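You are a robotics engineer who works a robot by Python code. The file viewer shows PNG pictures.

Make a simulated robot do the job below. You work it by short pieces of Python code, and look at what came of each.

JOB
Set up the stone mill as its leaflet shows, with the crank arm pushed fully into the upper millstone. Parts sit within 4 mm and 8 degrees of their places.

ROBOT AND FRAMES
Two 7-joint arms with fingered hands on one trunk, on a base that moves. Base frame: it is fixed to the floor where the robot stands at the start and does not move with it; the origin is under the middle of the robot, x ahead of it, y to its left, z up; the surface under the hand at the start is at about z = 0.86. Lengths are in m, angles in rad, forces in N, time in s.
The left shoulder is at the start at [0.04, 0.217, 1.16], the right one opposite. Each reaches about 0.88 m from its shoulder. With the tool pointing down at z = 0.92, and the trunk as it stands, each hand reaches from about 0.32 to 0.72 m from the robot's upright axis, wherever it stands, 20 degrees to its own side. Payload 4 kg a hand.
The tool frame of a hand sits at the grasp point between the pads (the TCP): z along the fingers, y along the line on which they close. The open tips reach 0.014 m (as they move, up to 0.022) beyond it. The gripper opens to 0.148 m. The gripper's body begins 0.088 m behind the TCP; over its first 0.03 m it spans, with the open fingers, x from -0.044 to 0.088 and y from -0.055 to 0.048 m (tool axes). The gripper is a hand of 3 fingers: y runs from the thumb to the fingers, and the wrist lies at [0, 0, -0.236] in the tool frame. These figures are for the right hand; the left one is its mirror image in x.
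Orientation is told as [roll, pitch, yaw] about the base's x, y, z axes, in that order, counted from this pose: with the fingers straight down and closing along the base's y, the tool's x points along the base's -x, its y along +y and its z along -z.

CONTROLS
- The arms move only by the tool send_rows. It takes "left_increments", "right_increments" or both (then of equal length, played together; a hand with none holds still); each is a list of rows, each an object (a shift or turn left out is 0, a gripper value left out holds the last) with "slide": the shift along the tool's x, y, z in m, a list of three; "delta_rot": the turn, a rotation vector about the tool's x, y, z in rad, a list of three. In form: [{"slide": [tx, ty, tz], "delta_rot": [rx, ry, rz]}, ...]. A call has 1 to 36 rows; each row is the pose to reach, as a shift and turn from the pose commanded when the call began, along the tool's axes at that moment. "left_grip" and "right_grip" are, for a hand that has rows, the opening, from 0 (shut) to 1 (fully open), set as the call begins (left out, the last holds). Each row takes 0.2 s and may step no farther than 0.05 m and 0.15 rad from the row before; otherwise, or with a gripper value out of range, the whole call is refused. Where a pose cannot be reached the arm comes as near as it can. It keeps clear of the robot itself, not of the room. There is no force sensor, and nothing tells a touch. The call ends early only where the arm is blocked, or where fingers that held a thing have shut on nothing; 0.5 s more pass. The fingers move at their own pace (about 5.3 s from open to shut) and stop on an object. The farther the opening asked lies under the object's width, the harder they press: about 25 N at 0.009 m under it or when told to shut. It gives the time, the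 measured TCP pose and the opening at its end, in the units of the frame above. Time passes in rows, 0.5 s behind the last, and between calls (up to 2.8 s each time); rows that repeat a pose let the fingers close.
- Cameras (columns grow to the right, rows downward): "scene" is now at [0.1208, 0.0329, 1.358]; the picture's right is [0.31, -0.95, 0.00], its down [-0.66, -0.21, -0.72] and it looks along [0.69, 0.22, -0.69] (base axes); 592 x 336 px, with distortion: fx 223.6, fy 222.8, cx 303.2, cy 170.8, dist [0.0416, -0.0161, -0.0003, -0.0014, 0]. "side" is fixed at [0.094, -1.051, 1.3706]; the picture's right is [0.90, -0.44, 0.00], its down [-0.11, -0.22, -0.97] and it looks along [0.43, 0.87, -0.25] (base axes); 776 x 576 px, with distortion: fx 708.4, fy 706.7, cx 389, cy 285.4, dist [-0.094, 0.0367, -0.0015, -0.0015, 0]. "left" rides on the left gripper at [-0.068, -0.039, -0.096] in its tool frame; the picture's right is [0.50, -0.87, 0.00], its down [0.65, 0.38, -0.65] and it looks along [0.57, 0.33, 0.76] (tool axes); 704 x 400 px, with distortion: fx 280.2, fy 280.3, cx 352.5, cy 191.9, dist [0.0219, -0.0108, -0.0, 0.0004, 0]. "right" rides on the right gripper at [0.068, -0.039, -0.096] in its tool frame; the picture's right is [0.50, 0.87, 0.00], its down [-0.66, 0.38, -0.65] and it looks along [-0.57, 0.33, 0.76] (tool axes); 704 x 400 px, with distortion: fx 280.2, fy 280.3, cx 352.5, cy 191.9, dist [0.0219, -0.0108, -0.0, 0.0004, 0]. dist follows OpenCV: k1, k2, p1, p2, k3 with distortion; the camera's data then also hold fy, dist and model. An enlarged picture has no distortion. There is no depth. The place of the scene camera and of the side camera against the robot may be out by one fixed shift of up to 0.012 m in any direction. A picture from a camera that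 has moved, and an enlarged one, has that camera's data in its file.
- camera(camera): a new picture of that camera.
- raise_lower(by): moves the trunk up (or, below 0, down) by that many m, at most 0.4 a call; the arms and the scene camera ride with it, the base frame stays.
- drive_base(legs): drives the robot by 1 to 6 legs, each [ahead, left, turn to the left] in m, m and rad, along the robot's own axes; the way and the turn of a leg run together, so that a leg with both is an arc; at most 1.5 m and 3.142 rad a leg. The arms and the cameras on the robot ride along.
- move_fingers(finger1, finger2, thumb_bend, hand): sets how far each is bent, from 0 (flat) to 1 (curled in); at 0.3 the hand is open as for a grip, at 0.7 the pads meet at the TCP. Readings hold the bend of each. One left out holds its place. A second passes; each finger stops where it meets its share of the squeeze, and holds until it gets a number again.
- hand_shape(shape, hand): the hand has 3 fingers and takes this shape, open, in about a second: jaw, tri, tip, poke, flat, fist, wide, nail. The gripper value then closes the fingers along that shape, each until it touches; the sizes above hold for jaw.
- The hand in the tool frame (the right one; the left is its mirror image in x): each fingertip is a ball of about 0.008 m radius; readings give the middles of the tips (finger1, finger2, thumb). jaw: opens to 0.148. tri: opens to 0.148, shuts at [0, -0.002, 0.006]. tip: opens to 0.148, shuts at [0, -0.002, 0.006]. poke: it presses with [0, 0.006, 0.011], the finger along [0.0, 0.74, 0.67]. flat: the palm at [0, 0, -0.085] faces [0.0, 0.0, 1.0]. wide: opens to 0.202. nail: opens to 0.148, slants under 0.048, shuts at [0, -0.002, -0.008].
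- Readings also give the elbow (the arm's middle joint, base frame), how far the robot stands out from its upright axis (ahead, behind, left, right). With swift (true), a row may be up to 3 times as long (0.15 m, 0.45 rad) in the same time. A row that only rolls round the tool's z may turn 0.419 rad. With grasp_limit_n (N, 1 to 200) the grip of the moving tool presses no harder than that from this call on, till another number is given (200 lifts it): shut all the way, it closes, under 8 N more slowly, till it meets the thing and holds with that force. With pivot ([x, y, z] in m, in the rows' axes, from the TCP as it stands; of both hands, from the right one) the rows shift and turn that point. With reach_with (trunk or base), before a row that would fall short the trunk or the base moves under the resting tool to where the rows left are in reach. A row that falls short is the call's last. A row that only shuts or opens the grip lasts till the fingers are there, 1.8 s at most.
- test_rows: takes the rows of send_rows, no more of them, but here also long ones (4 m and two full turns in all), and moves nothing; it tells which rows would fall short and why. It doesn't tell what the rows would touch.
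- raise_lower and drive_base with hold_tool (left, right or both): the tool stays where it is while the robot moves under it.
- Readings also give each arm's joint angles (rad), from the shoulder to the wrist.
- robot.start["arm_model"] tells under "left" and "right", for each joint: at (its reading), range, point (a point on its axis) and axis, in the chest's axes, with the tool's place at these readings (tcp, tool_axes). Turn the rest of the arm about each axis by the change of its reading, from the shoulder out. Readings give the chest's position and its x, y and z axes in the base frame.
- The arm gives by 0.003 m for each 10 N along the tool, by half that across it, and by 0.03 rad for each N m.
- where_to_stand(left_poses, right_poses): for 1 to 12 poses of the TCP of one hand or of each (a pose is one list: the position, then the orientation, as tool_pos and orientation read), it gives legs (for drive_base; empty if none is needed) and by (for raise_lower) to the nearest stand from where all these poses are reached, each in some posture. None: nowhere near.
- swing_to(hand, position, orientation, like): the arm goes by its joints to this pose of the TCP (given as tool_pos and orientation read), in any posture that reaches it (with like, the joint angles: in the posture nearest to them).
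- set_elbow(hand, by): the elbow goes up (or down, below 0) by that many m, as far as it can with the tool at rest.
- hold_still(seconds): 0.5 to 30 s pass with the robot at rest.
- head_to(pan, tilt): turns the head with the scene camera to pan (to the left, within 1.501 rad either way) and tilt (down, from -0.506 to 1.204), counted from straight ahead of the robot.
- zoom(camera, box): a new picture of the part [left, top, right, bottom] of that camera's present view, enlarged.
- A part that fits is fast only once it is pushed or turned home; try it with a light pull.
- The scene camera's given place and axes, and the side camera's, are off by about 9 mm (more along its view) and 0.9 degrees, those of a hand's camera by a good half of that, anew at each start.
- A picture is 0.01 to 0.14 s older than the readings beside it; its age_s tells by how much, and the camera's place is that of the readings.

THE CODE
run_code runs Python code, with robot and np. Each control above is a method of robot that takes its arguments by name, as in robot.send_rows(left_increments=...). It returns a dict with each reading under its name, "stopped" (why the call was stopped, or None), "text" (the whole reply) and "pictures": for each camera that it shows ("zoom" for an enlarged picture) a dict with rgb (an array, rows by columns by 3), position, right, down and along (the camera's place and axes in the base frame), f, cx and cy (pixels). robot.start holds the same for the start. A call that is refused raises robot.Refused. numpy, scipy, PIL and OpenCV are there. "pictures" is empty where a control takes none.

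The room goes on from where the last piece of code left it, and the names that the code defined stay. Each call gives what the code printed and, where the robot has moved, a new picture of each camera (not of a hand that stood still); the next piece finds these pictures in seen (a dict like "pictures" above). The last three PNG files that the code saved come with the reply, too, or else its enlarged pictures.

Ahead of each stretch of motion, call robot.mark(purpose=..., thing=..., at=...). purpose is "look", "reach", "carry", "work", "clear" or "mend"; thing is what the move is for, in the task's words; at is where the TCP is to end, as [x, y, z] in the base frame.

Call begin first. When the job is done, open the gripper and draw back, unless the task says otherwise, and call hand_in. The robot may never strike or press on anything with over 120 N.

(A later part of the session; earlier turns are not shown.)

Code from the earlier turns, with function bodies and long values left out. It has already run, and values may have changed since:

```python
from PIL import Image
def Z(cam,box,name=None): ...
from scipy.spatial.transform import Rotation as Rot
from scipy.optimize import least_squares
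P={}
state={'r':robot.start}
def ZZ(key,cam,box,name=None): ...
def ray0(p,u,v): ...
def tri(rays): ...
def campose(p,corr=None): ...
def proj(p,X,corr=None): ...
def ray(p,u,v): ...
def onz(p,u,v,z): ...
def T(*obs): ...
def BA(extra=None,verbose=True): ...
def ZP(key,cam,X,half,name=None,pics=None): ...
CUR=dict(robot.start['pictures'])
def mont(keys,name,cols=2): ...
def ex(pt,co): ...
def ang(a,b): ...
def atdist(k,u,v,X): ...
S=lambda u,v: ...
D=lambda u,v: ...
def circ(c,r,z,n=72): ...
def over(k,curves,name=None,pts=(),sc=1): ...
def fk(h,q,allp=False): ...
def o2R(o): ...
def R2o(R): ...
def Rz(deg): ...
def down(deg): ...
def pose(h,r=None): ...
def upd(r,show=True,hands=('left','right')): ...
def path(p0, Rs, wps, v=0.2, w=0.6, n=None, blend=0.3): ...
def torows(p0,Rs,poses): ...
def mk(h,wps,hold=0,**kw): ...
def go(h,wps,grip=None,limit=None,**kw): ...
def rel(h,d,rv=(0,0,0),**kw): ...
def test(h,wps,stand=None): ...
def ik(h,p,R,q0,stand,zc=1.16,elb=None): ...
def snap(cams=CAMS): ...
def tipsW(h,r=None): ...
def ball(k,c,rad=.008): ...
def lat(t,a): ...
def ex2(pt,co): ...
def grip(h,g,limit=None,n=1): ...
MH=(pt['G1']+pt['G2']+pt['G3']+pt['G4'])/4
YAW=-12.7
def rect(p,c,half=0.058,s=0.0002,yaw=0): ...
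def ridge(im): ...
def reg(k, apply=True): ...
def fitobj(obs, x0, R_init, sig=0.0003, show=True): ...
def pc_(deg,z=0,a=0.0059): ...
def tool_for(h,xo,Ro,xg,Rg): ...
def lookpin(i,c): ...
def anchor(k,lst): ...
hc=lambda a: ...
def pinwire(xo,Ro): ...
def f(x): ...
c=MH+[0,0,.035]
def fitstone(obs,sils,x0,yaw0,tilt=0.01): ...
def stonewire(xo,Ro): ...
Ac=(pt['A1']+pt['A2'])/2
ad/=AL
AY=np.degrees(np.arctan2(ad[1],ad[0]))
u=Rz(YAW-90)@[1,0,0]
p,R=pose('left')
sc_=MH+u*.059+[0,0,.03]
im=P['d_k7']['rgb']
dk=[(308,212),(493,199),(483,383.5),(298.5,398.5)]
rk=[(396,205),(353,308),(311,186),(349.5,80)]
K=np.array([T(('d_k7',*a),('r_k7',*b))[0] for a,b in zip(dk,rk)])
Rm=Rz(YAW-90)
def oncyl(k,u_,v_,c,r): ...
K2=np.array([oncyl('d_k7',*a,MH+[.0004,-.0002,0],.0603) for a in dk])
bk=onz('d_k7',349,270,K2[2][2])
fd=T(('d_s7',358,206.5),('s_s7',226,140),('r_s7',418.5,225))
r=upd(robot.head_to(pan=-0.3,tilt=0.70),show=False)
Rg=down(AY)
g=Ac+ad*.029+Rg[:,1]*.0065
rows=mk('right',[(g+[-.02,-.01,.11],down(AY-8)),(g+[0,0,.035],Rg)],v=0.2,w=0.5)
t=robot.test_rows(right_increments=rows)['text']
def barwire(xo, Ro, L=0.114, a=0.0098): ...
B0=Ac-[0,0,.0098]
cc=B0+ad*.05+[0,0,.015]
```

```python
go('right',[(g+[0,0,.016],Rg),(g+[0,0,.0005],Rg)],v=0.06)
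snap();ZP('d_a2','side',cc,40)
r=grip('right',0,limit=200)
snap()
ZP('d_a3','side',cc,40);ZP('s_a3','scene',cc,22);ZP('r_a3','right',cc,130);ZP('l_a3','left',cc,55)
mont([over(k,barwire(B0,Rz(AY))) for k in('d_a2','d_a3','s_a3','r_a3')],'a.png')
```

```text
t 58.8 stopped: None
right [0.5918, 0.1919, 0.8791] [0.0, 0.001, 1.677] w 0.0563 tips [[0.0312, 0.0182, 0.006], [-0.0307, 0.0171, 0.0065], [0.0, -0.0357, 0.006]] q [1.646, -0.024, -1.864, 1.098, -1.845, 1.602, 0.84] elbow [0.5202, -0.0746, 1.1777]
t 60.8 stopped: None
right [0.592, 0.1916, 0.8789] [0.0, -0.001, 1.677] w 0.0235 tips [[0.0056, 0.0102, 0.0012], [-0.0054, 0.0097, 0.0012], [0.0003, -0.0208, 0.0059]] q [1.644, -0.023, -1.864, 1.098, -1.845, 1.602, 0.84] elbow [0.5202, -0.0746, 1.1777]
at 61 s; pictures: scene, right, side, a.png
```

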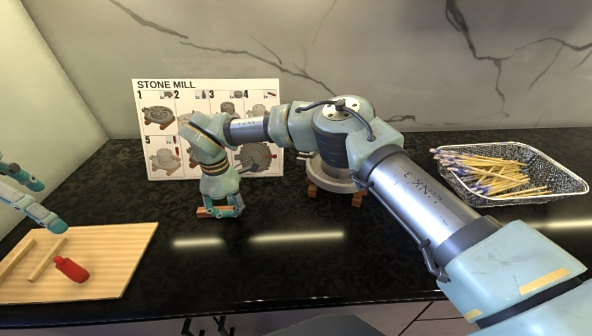

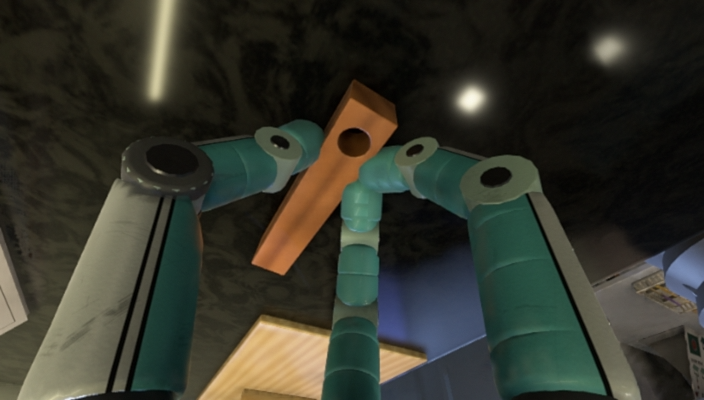

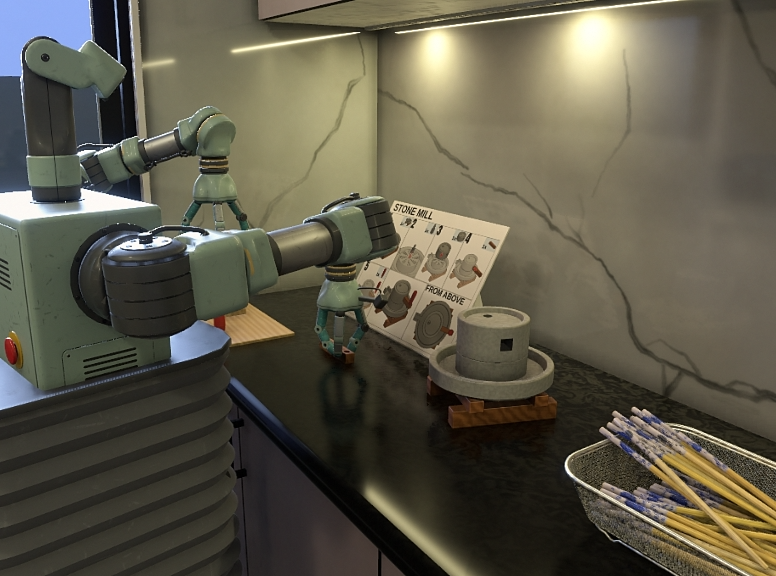

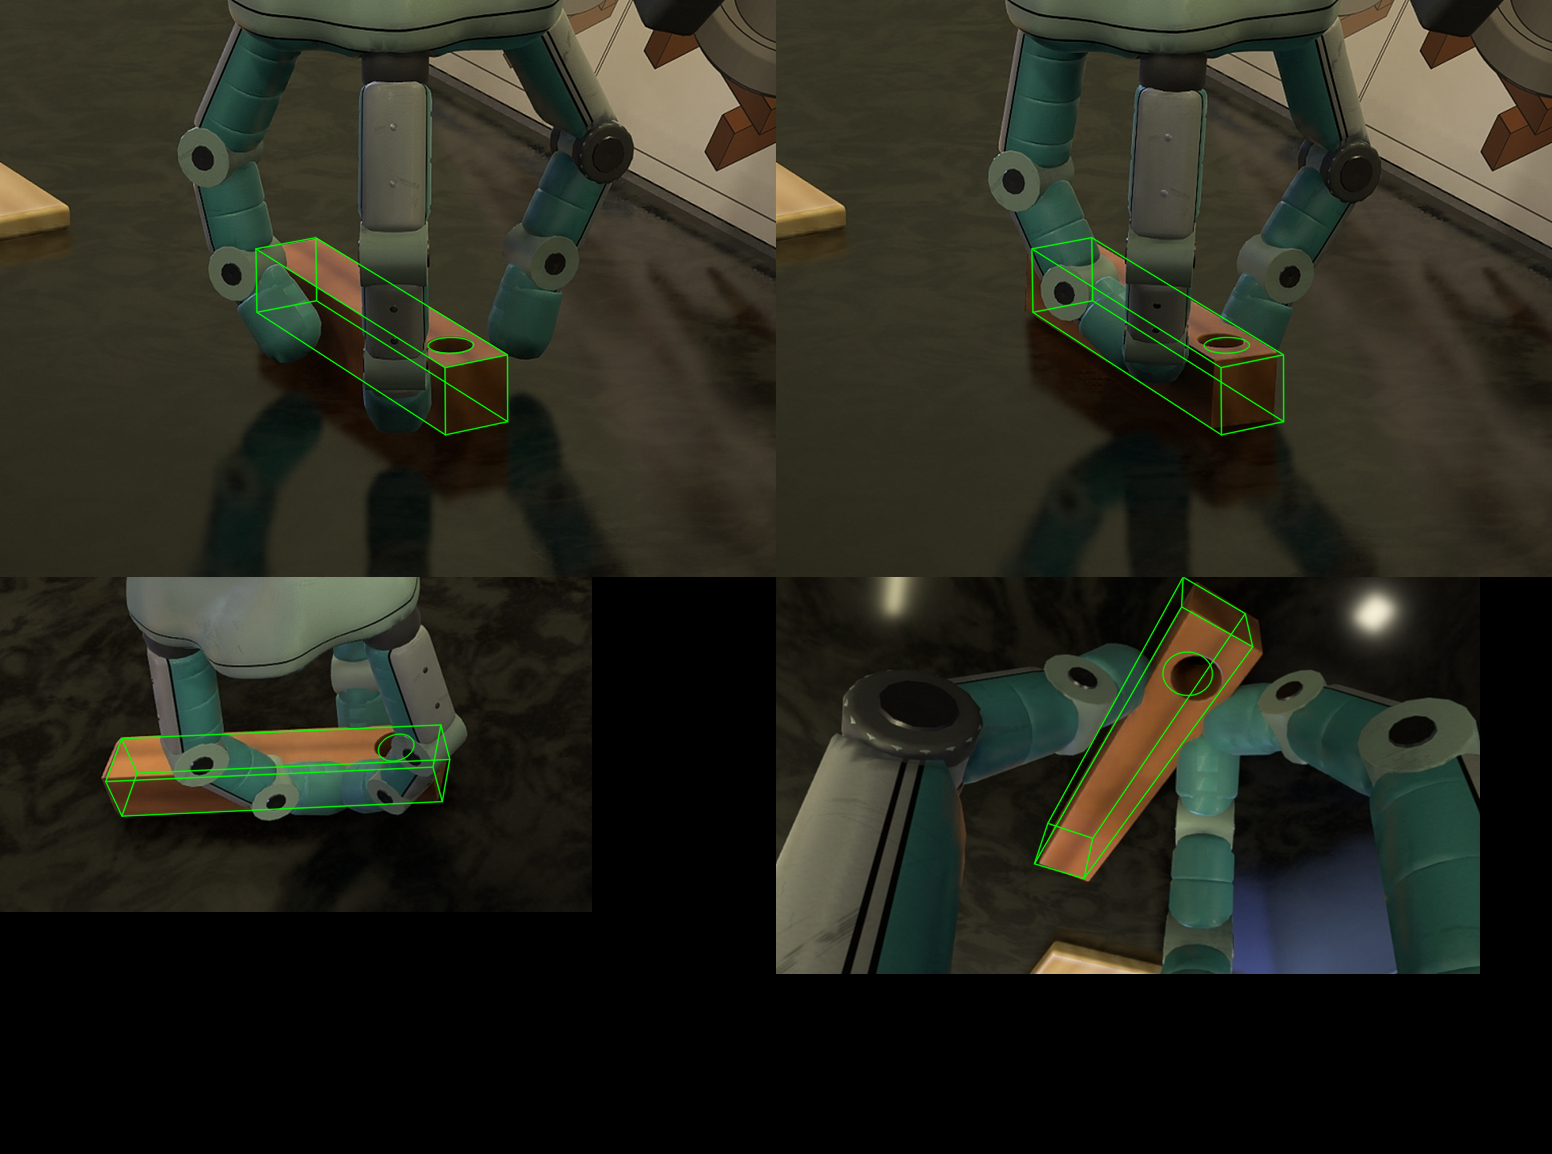

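```python
p,R=pose('right');c2=p-[0,0,.006]-R[:,1]*.005
ZP('d_a4','side',c2,22);ZP('s_a4','scene',c2,14);ZP('r_a4','right',c2,70);ZP('l_a4','left',c2,26)
gam=lambda k:(255*(P[k]['rgb']/255.)**0.65).astype(np.uint8)
mont([gam(k) for k in('d_a4','s_a4','r_a4','l_a4')],'a.png')
print(state['r']['text'])
```

```text
time: 60.8
left_tool_pos: [0.4097, 0.4361, 1.0663]
left_orientation: [0.004, 0.0, 1.988]
left_width: 0.1447
left_shape: jaw
left_bend: [0.31, 0.31, 0.31]
left_fingertips: [[-0.0701, 0.0397, 0.0056], [0.0682, 0.0398, 0.0061], [-0.0002, -0.0808, 0.0061]]
left_joint angles: [1.801, 0.981, -1.417, 1.731, -2.309, 2.424, -0.054]
left_elbow: [0.1606, 0.5224, 1.2107]
right_tool_pos: [0.592, 0.1916, 0.8789]
right_orientation: [0.0, -0.001, 1.677]
right_width: 0.0235
right_shape: jaw
right_bend: [0.71, 0.71, 0.63]
right_fingertips: [[0.0056, 0.0102, 0.0012], [-0.0054, 0.0097, 0.0012], [0.0003, -0.0208, 0.0059]]
right_joint angles: [1.644, -0.023, -1.864, 1.098, -1.845, 1.602, 0.84]
right_elbow: [0.5202, -0.0746, 1.1777]
right joints allow a turn about the tool's z of: [2.269, -3.84]
trunk travel left (down, up): [-0.328, 0.177]
robot x, y, heading: [0.0797, -0.0404, 0.33]
stands out: [0.626, 0.276, 0.577, 0.276]
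chest position: [0.0817, -0.0369, 1.1574]
chest axes: [[0.9444, 0.3288, -0.0049], [-0.3288, 0.9444, -0.0018], [0.004, 0.0033, 1.0]]
head pan, tilt: [-0.3, 0.7]
at 61 s; pictures: a.png
```

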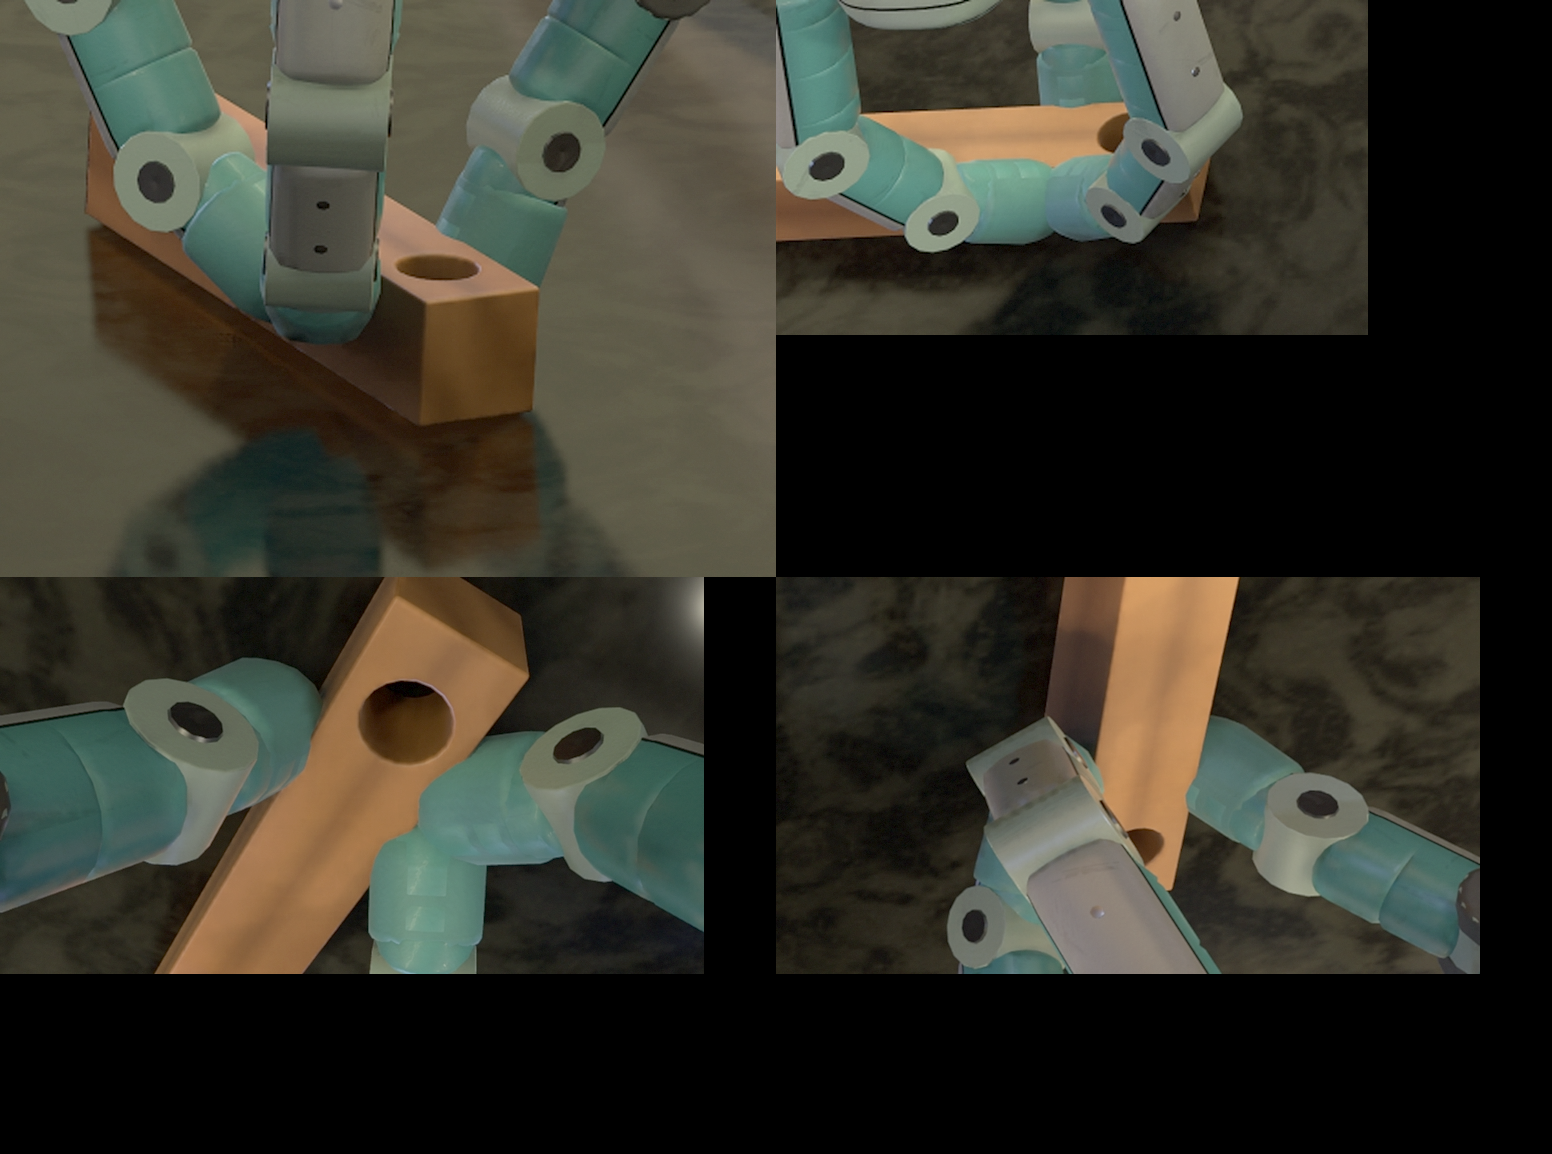

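```python
L0=CUR['right']['rgb'].copy()
robot.mark(purpose='carry',thing='crank arm',at=(MH+u*.108+[0,0,.038]).tolist())
rel('right',[0,0,.03],v=0.06)
snap()
p,R=pose('right');cc=p-[0,0,.008]-R[:,0]*.025-R[:,1]*.005
ZP('d_a5','side',cc,30);ZP('s_a5','scene',cc,17);ZZ('r_a5','right',[150,70,530,285]);ZP('l_a5','left',cc,48)
mont([gam(k) for k in('d_a5','s_a5','r_a5','l_a5')],'a.png')
Image.fromarray(L0//2+CUR['right']['rgb']//2).save('b.png')
```

```text
t 62.3 stopped: None
right [0.5922, 0.1919, 0.9098] [0.0, 0.001, 1.676] w 0.0227 tips [[0.0056, 0.0102, 0.0012], [-0.0054, 0.0097, 0.0012], [0.0003, -0.0208, 0.0059]] q [1.696, -0.019, -1.852, 1.108, -1.824, 1.644, 0.822] elbow [0.5195, -0.0768, 1.1936]
at 62 s; pictures: scene, right, side, a.png, b.png
```

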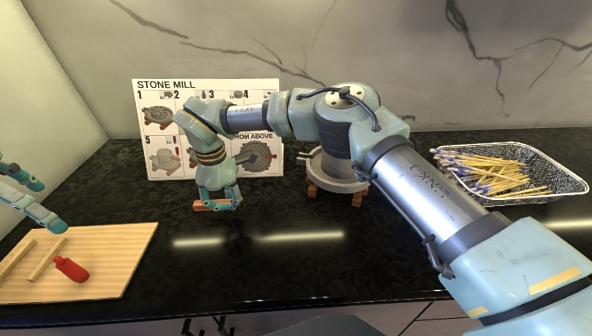

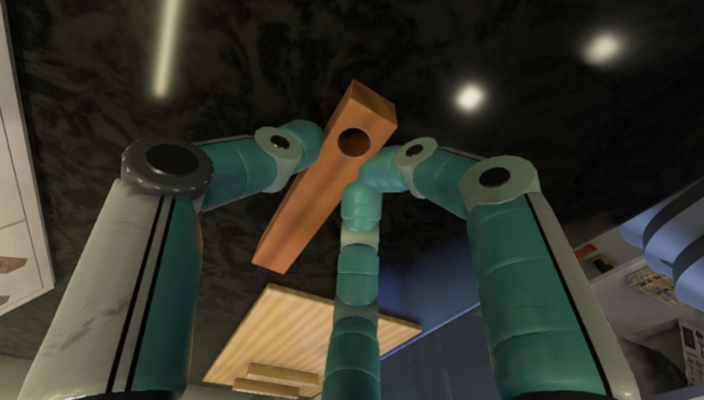

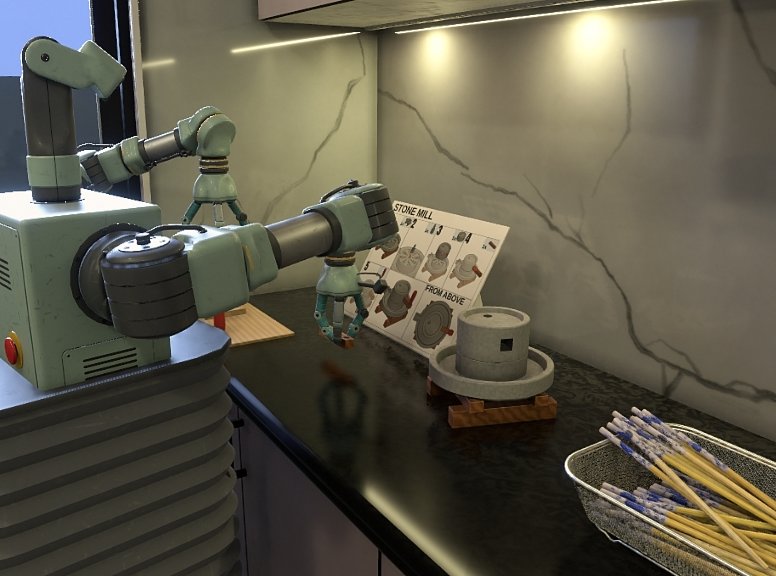

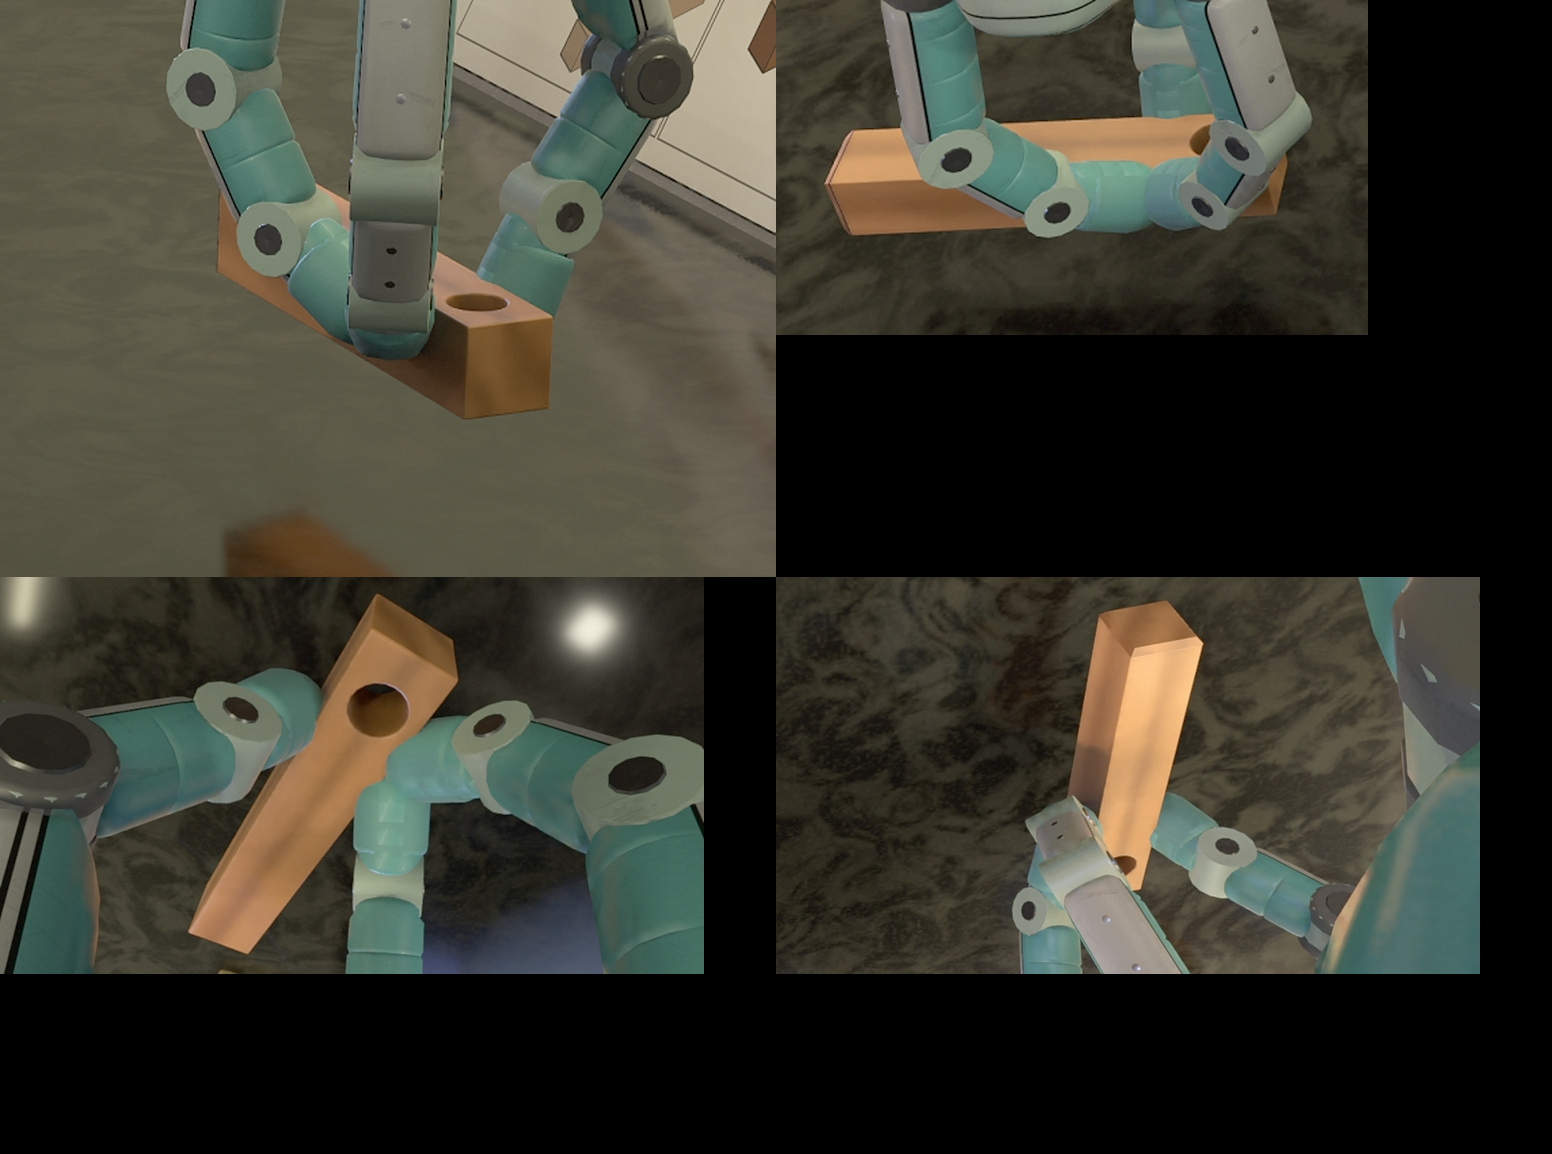

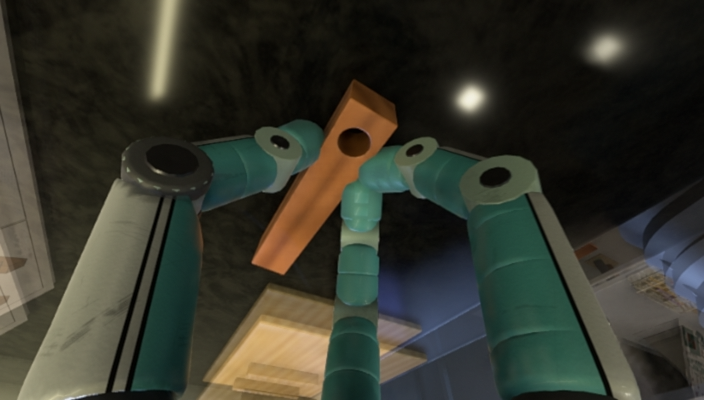

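```python
a=.0098;L=.1132;HO=[.0145,0,a]
ob=[('d_a5',[0,a,a],468,325),('d_a5',[0,-a,a],551,316),('d_a5',[0,-a,-a],548,407),('d_a5',[0,a,-a],465,419),('d_a5',[L,a,-a],217,271),('d_a5',HO,476.5,302.5),
('s_a5',[L,-a,a],77,131),('s_a5',[L,a,a],52,184),('s_a5',[L,a,-a],76,235),('s_a5',[0,a,-a],501,214),
('r_a5',[0,-a,-a],377,16),('r_a5',[0,-a,a],378,52),('r_a5',[0,a,-a],453,64),('r_a5',[0,a,a],458,103),('r_a5',HO,378.5,133),('r_a5',[L,-a,a],189,355),('r_a5',[L,a,a],248,376),
('l_a5',[L,a,-a],322,39),('l_a5',[L,-a,-a],391,24),('l_a5',[L,-a,a],427,65),('l_a5',[L,a,a],355,77)]
xb,Rb=fitobj(ob,B0+[0,0,.03],Rz(AY),sig=0.0012)
p,R=pose('right');print('in hand',R.T@(xb-p))
SC=MH+Rm@[.0595,.0002,.0298];RB=Rz(YAW+90)
pg,Rg=tool_for('right',xb,Rb,SC+u*(L+.012),RB);print(pg,R2o(Rg))
wp=[(p+[-.012,-.03,.05],R),([.555,-.05,1.01],down(90)),([.585,-.25,1.02],down(82)),(pg+u*.018+[-.025,0,.004],Rg),(pg,Rg)]
ps_=path(p,R,wp,v=0.2)
for pp_,RR_ in ps_:
    b=pp_+RR_@R.T@(xb-p);t_=b+RR_@R.T@Rb[:,0]*L
    print(pp_,'tcp-r',np.linalg.norm((pp_-MH)[:2]).round(3),'tip-r',np.linalg.norm((t_-MH)[:2]).round(3),t_[2].round(3))
rows=mk('right',wp,v=0.2);print(robot.test_rows(right_increments=rows)['text'])
```

```text
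pos [0.5987 0.1631 0.9001] rpy deg [ 3.233   0.8506 95.7376] zaxis [0.0546 0.0204 0.9983]
res [-0.2  1.5  1.  -0.3  0.3  0.1 -0.7 -0.4 -0.1 -0.1 -0.3 -0.6 -0.2  0.1  1.   0.1 -0.7  0.  -0.2  0.3  1.6  0.5 -4.5 -0.3 -0.1 -0.9  0.9  0.2  0.1
  1.3  0.2 -0.6 -0.2 -0.5  1.5 -2.   0.1  0.4 -1.2  0.5  0.   1.5]
d_a5 [0.0001 0.0001 0.0002]
l_a5 [-0.0004  0.0013 -0.0012]
r_a5 [-0.0006 -0.0015  0.    ]
s_a5 [0.001  0.     0.0009]
in hand [ 0.0293 -0.0035  0.0097]
[ 0.7025 -0.2658  0.9995] [-0.0565 -0.0135  1.355 ]
[0.5906 0.1889 0.917 ] tcp-r 0.339 tip-r 0.417 0.906
[0.5867 0.1808 0.9347] tcp-r 0.333 tip-r 0.411 0.923
[0.5812 0.1656 0.9569] tcp-r 0.323 tip-r 0.4 0.946
[0.575  0.1384 0.9721] tcp-r 0.303 tip-r 0.377 0.961
[0.5689 0.104  0.9842] tcp-r 0.278 tip-r 0.349 0.973
[0.5633 0.0648 0.9939] tcp-r 0.253 tip-r 0.318 0.983
[0.5587 0.0233 1.0014] tcp-r 0.228 tip-r 0.286 0.99
[ 0.5558 -0.0183  1.0069] tcp-r 0.209 tip-r 0.256 0.996
[ 0.555  -0.0575  1.0106] tcp-r 0.194 tip-r 0.23 0.999
[ 0.5567 -0.0996  1.0136] tcp-r 0.185 tip-r 0.203 1.002
[ 0.5607 -0.1442  1.0161] tcp-r 0.182 tip-r 0.179 1.005
[ 0.5667 -0.187   1.0182] tcp-r 0.188 tip-r 0.163 1.007
[ 0.5748 -0.2236  1.0195] tcp-r 0.198 tip-r 0.155 1.008
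[ 0.5847 -0.2496  1.02  ] tcp-r 0.206 tip-r 0.15 1.009
[ 0.6114 -0.2682  1.0155] tcp-r 0.2 tip-r 0.132 1.005
[ 0.6542 -0.2813  1.0069] tcp-r 0.187 tip-r 0.107 0.997
[ 0.6813 -0.2817  1.0023] tcp-r 0.177 tip-r 0.093 0.992
[ 0.6964 -0.2712  1.0002] tcp-r 0.162 tip-r 0.078 0.99
[ 0.7025 -0.2658  0.9995] tcp-r 0.156 tip-r 0.072 0.99
every row is in reach
right fingertips at the last pose, as now bent (base frame): [[0.69, -0.269, 0.999], [0.693, -0.258, 0.999], [0.721, -0.27, 0.996]]
at 62 s; pictures: scene, side
```

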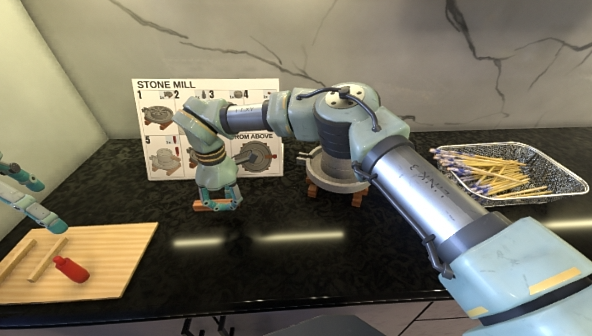

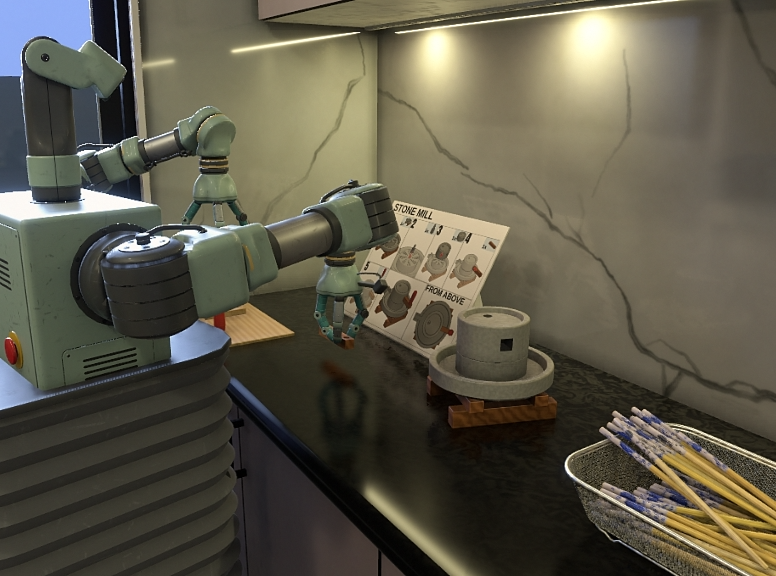

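```python
wp=[(p+[-.005,-.03,.05],R),([.58,-.05,1.005],down(90)),([.61,-.24,1.012],down(82)),(pg+u*.016+[-.022,0,.003],Rg),(pg,Rg)]
go('right',wp,v=0.2)
def lookbar(i):
    snap()
    cc=SC+u*.06
    ZP(f'd_b{i}','side',cc,42);ZP(f's_b{i}','scene',cc,17);ZZ(f'r_b{i}','right',[150,70,580,312]);ZP(f'r_c{i}','right',SC+u*.005,34)
    mont([gam(k) for k in(f'd_b{i}',f's_b{i}',f'r_b{i}',f'r_c{i}')],'a.png')
lookbar(1)
```

```text
t 67.3 stopped: None
right [0.7009, -0.2662, 1.0014] [-0.057, -0.008, 1.359] w 0.0229 tips [[0.0056, 0.0102, 0.0012], [-0.0054, 0.0097, 0.0012], [0.0003, -0.0208, 0.0059]] q [2.032, 1.023, -2.009, 1.557, -1.95, 1.81, 0.461] elbow [0.4713, -0.4471, 1.2417]
at 67 s; pictures: scene, right, side, a.png
```

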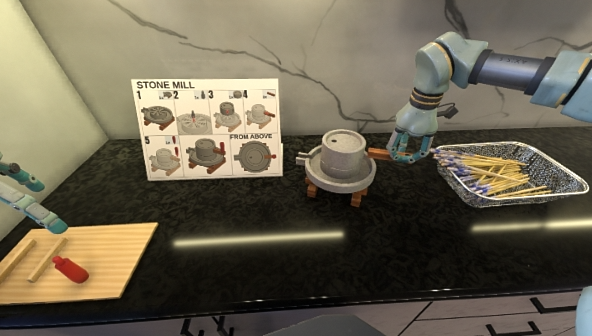

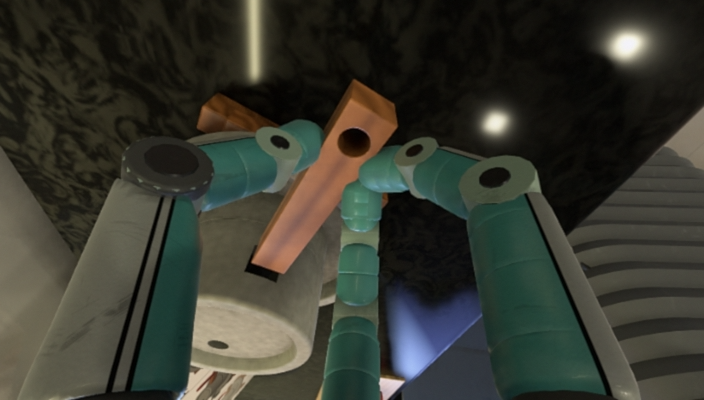

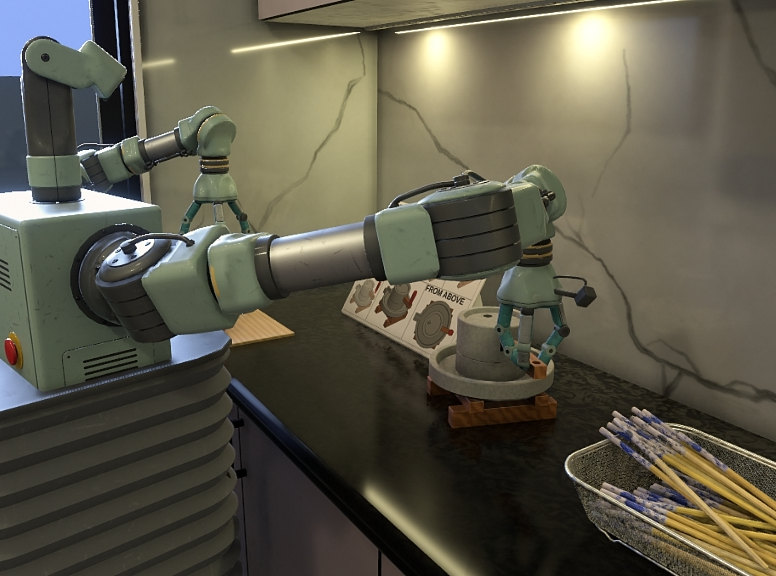

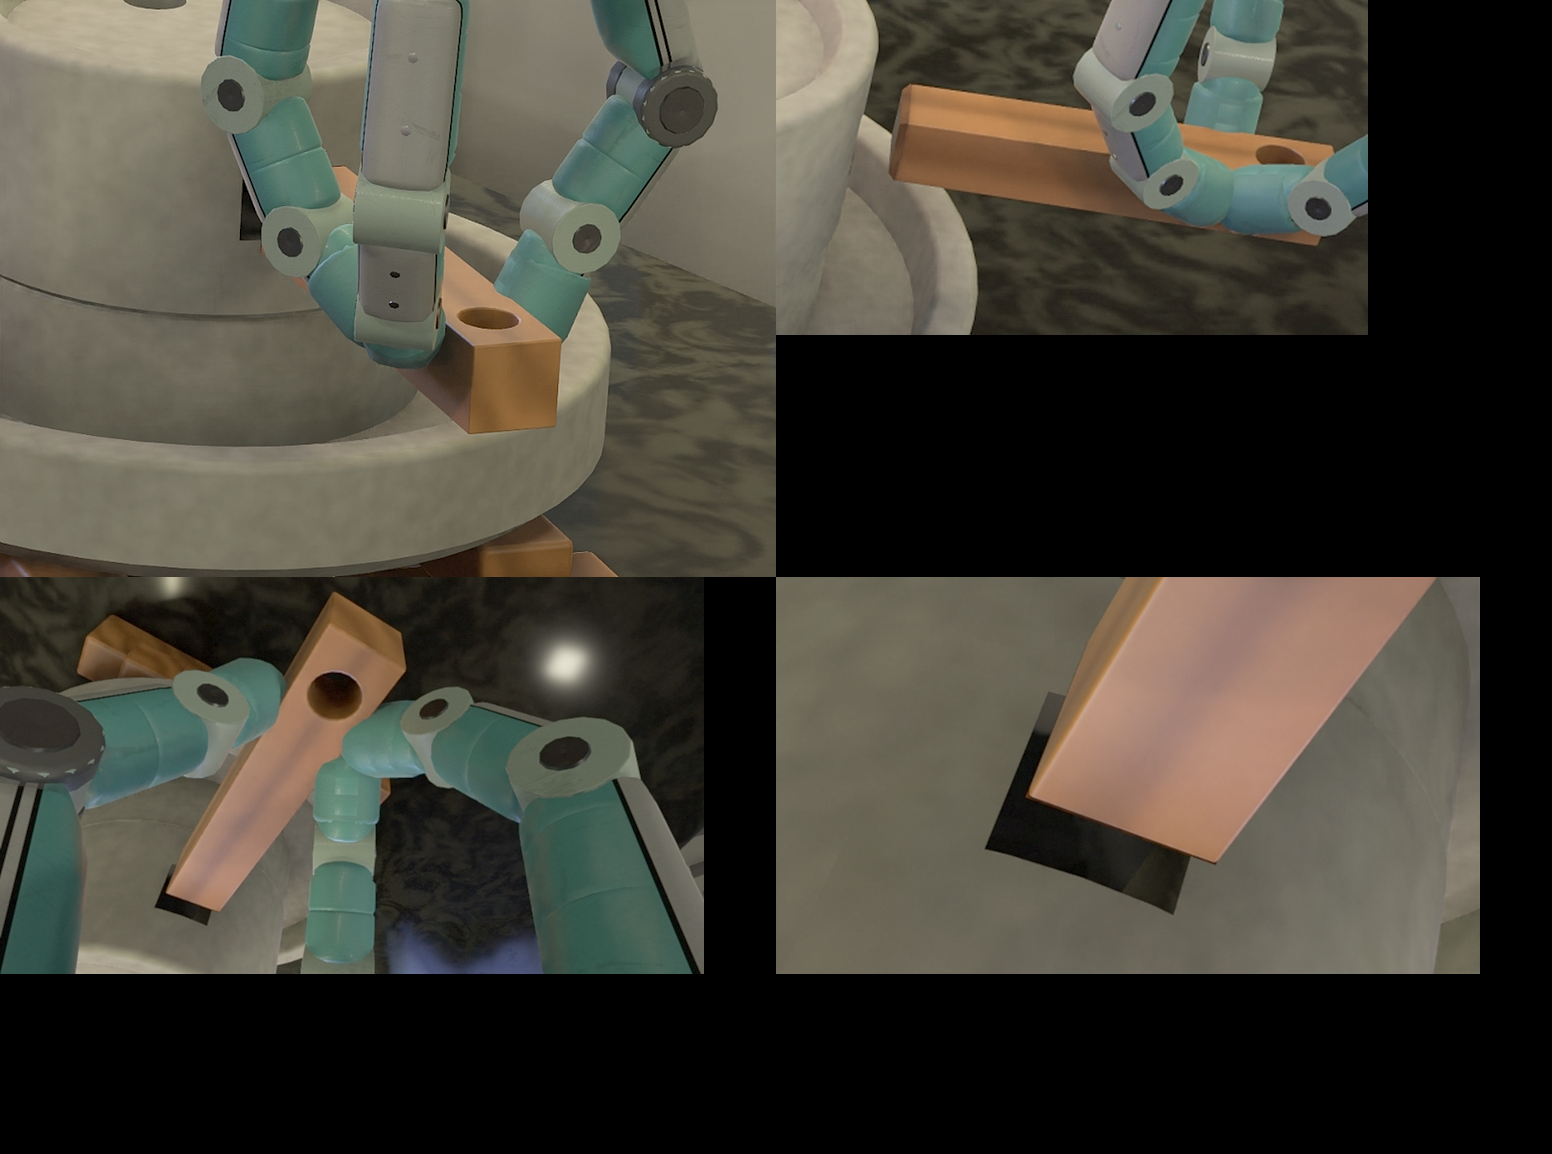

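```python
def fitrel(obs,fixed,x0,R_init,groups,show=True):
    # groups: {name:(pictures, slip sigma, turn sigma)}
    gn=list(groups);gi={k:i for i,n in enumerate(gn) for k in groups[n][0]}
    def pj(k,X,x):
        i=gi[k];o=campose(P[k])[0];c=x[6+6*i:12+6*i]
        return proj(P[k],o+Rot.from_rotvec(c[3:]).apply(X+c[:3]-o))
    def f(x):
        Ro=Rot.from_rotvec(x[3:6]).as_matrix()@R_init;res=[]
        for k,m,u_,v_ in obs:res+=list((pj(k,x[:3]+Ro@np.array(m),x)-[u_,v_])/1.2)
        for k,X,u_,v_ in fixed:res+=list((pj(k,np.array(X),x)-[u_,v_])/1.2)
        for i,n in enumerate(gn):res+=list(x[6+6*i:9+6*i]/groups[n][1])+list(x[9+6*i:12+6*i]/groups[n][2])
        return np.array(res)
    s=least_squares(f,np.r_[x0,np.zeros(3+6*len(gn))],x_scale=.001,loss='soft_l1',f_scale=2)
    Ro=Rot.from_rotvec(s.x[3:6]).as_matrix()@R_init
    if show:
        print('res',np.round(s.fun[:2*(len(obs)+len(fixed))]*1.2,1))
        for i,n in enumerate(gn):print(n,s.x[6+6*i:12+6*i])
        print('pos',s.x[:3],'rpy',Rot.from_matrix(Ro).as_euler('xyz',degrees=True))
    return s.x[:3],Ro
def rb(k): return [(k,[0,-a,-a],333,15),(k,[0,-a,a],334,47),(k,[0,a,-a],401,57),(k,[0,a,a],406,92),(k,HO,334.5,119)]
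ob=[('d_b1',[0,a,a],474,346),('d_b1',[0,-a,a],561,340),('d_b1',[0,-a,-a],555,426),('d_b1',[0,a,-a],469,433),('d_b1',HO,488,318),('d_b1',[L,-a,a],345,166.5),('d_b1',[L,a,-a],261,251)]+rb('r_b1')+[
('r_c1',[L,-a,a],251,218),('r_c1',[L,a,a],442,285),('r_c1',[L,-a,-a],314,62),
('s_b1',[L,-a,a],135,84),('s_b1',[L,a,a],131,125),('s_b1',[L,a,-a],122,180),('s_b1',[0,a,-a],541,245),('s_b1',[0,-a,a],556,145)]
fx=[('d_b1',K2[3],239,240),('r_c1',K2[1],209,272),('r_c1',K2[0],398,338),('r_c1',K2[2],272,114)]
xb,Rb=fitrel(ob,fx,SC+u*(L+.012),RB,{'d':(['d_b1'],.00005,.00005),'r':(['r_b1','r_c1'],.002,.004),'s':(['s_b1'],.002,.002)})
print('tip in socket frame (in, near side, up)',RB.T@(xb+Rb[:,0]*L-SC),'end',RB.T@(xb-SC))
```

```text
res [ 0.6  0.1 -0.2 -1.2 -0.1 -0.1  0.   0.5  0.1  0.2 -0.5  0.   0.6  1.2  2.  -0.4 -3.7 -0.6  0.4 -0.9  0.6  0.2  0.5  0.9  2.8 -0.4 -3.  -0.9 -0.4
  3.6  0.1  0.8  1.1 -1.2 -3.1 -0.1  0.1 -0.3  0.7  0.9  0.3  0.3  0.  -0.4 -0.  -0.2  0.   0.3]
d [-0.  0.  0.  0. -0.  0.]
r [-0.     -0.0014  0.0012 -0.0011 -0.0008  0.0003]
s [ 0.0013 -0.0002 -0.0005 -0.0005 -0.0003  0.0007]
pos [ 0.6999 -0.296   0.9914] rpy [-0.0466  0.3572 77.3768]
tip in socket frame (in, near side, up) [-0.0128  0.0003  0.0011] end [-0.126   0.0002  0.0018]
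at 67 s; pictures: none, as the robot has not moved
```

```python
pg,Rg=tool_for('right',xb,Rb,SC+u*(L+.003),RB)
go('right',[(pg,Rg)],n=3)
lookbar(2)
```

```text
t 68.3 stopped: None
right [0.7043, -0.2572, 1.0005] [-0.053, -0.015, 1.356] w 0.0229 tips [[0.0056, 0.0102, 0.0012], [-0.0054, 0.0097, 0.0012], [0.0003, -0.0208, 0.0059]] q [2.016, 1.007, -1.997, 1.546, -1.939, 1.799, 0.475] elbow [0.4745, -0.4443, 1.2391]
at 68 s; pictures: scene, right, side, a.png
```

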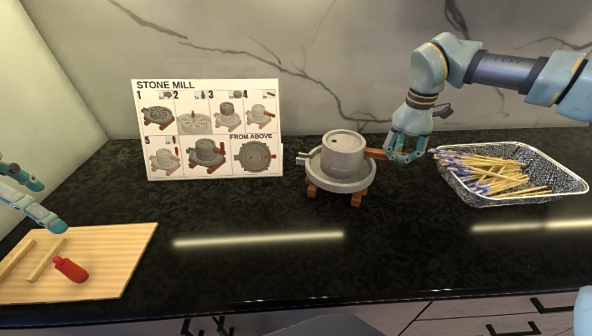

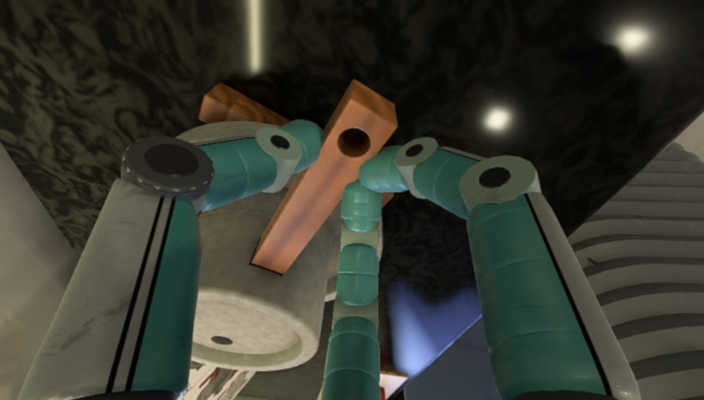

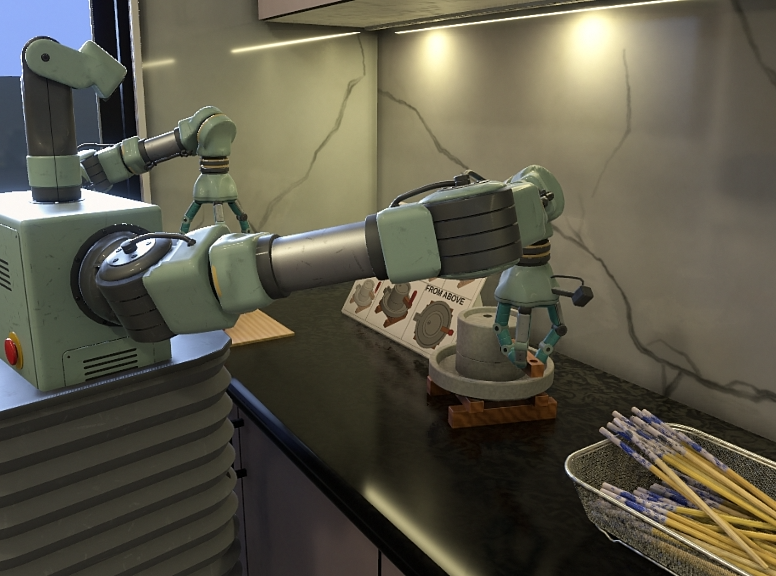

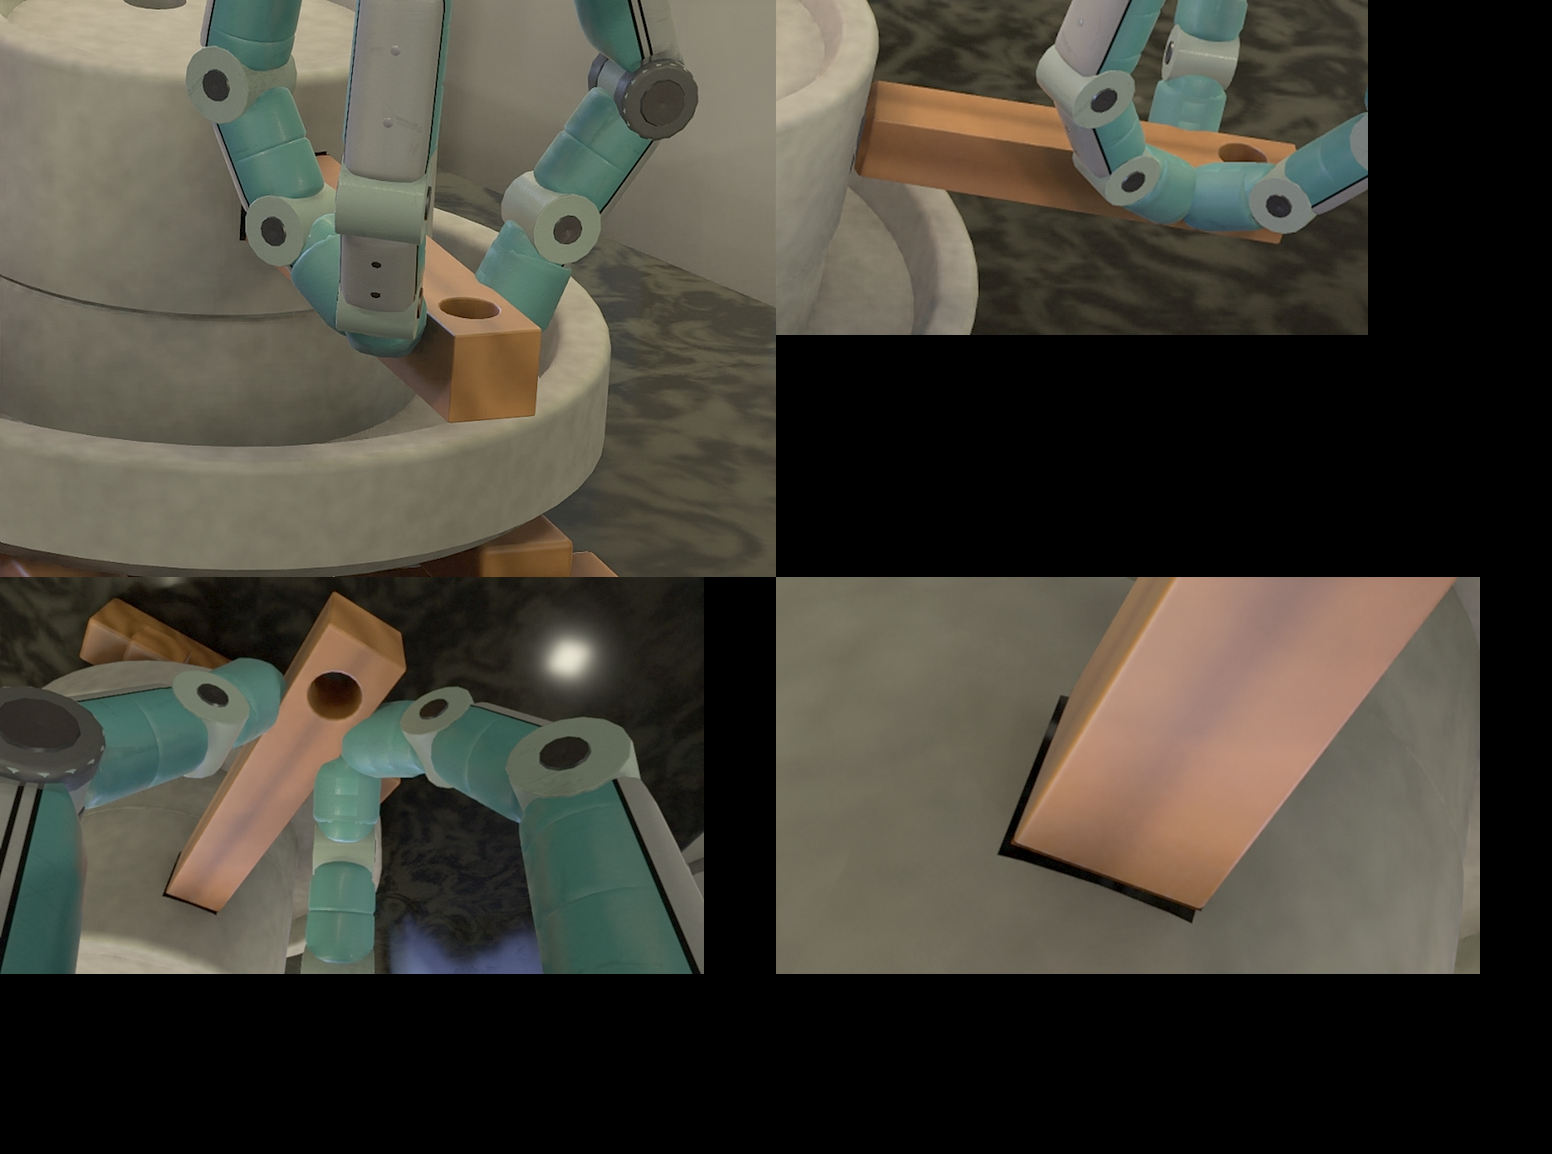

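```python
ob=[('d_b2',[0,a,a],454.5,335),('d_b2',[0,-a,a],541,329),('d_b2',[0,-a,-a],535,414.5),('d_b2',[0,a,-a],449,422),('d_b2',HO,469,307.5)]+rb('r_b2')+[
('r_c2',[L,-a,a],237,265),('r_c2',[L,a,a],428,332),('r_c2',[L,-a,-a],300,109),
('s_b2',[L,-a,a],102,82),('s_b2',[L,a,a],97,122),('s_b2',[L,a,-a],88,176),('s_b2',[0,a,-a],504,243),('s_b2',[0,-a,a],520,143)]
fx=[('d_b2',K2[3],239,240),('r_c2',K2[1],222,277),('r_c2',K2[0],416,346),('r_c2',K2[2],285,118)]
xb,Rb=fitrel(ob,fx,SC+u*(L+.003),RB,{'d':(['d_b2'],.00005,.00005),'r':(['r_b2','r_c2'],.002,.004),'s':(['s_b2'],.002,.002)})
e=RB.T@(xb+Rb[:,0]*L-SC);print('tip',e,'end',RB.T@(xb-SC))
assert np.abs(e[1:]).max()<0.001
robot.mark(purpose='work',thing='crank arm',at=(MH+u*.108+[0,0,.04]).tolist())
p,R=pose('right');ec=-RB@(e*[0,1,1])
rows=torows(p,R,[(p+ec-u*s_,R) for s_ in(.001,.003,.006,.010,.015,.020,.025,.029)])
upd(robot.send_rows(right_increments=rows),hands=('right',))
lookbar(3)
mont([over(k,barwire(xb+ec-u*.029,Rb,L=L)) for k in('d_b3','s_b3','r_b3','r_c3')],'b.png')
```

```text
res [ 0.6  0.4 -0.4 -0.8 -0.3 -0.2  0.6 -0.1 -0.2  0.1  1.7 -0.4 -3.9 -0.3  0.3 -1.   0.7  0.4  0.5  1.2  3.3 -0.5 -2.3 -1.7 -0.4  3.   0.  -0.2  1.3
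 -1.4 -2.6  0.6  0.2 -0.3  0.4  1.4  0.3  0.4 -0.2  0.1  0.4  0.6 -0.4 -0.6]
d [-0.  0. -0. -0.  0.  0.]
r [-0.0013  0.      0.0004  0.0008  0.0009  0.0006]
s [ 0.0012 -0.0003 -0.0005 -0.0011 -0.0001  0.0008]
pos [ 0.702  -0.2866  0.9901] rpy [-0.1177  0.0144 77.3705]
tip [-0.0032  0.0003  0.0006] end [-0.1164  0.0001  0.0006]
t 70.5 stopped: None
right [0.7104, -0.2283, 0.9989] [-0.053, -0.015, 1.358] w 0.0228 tips [[0.0056, 0.0102, 0.0012], [-0.0052, 0.01, 0.0004], [-0.0002, -0.0192, 0.006]] q [1.984, 0.939, -1.974, 1.51, -1.925, 1.787, 0.511] elbow [0.4879, -0.4223, 1.241]
at 71 s; pictures: scene, right, side, a.png, b.png
```

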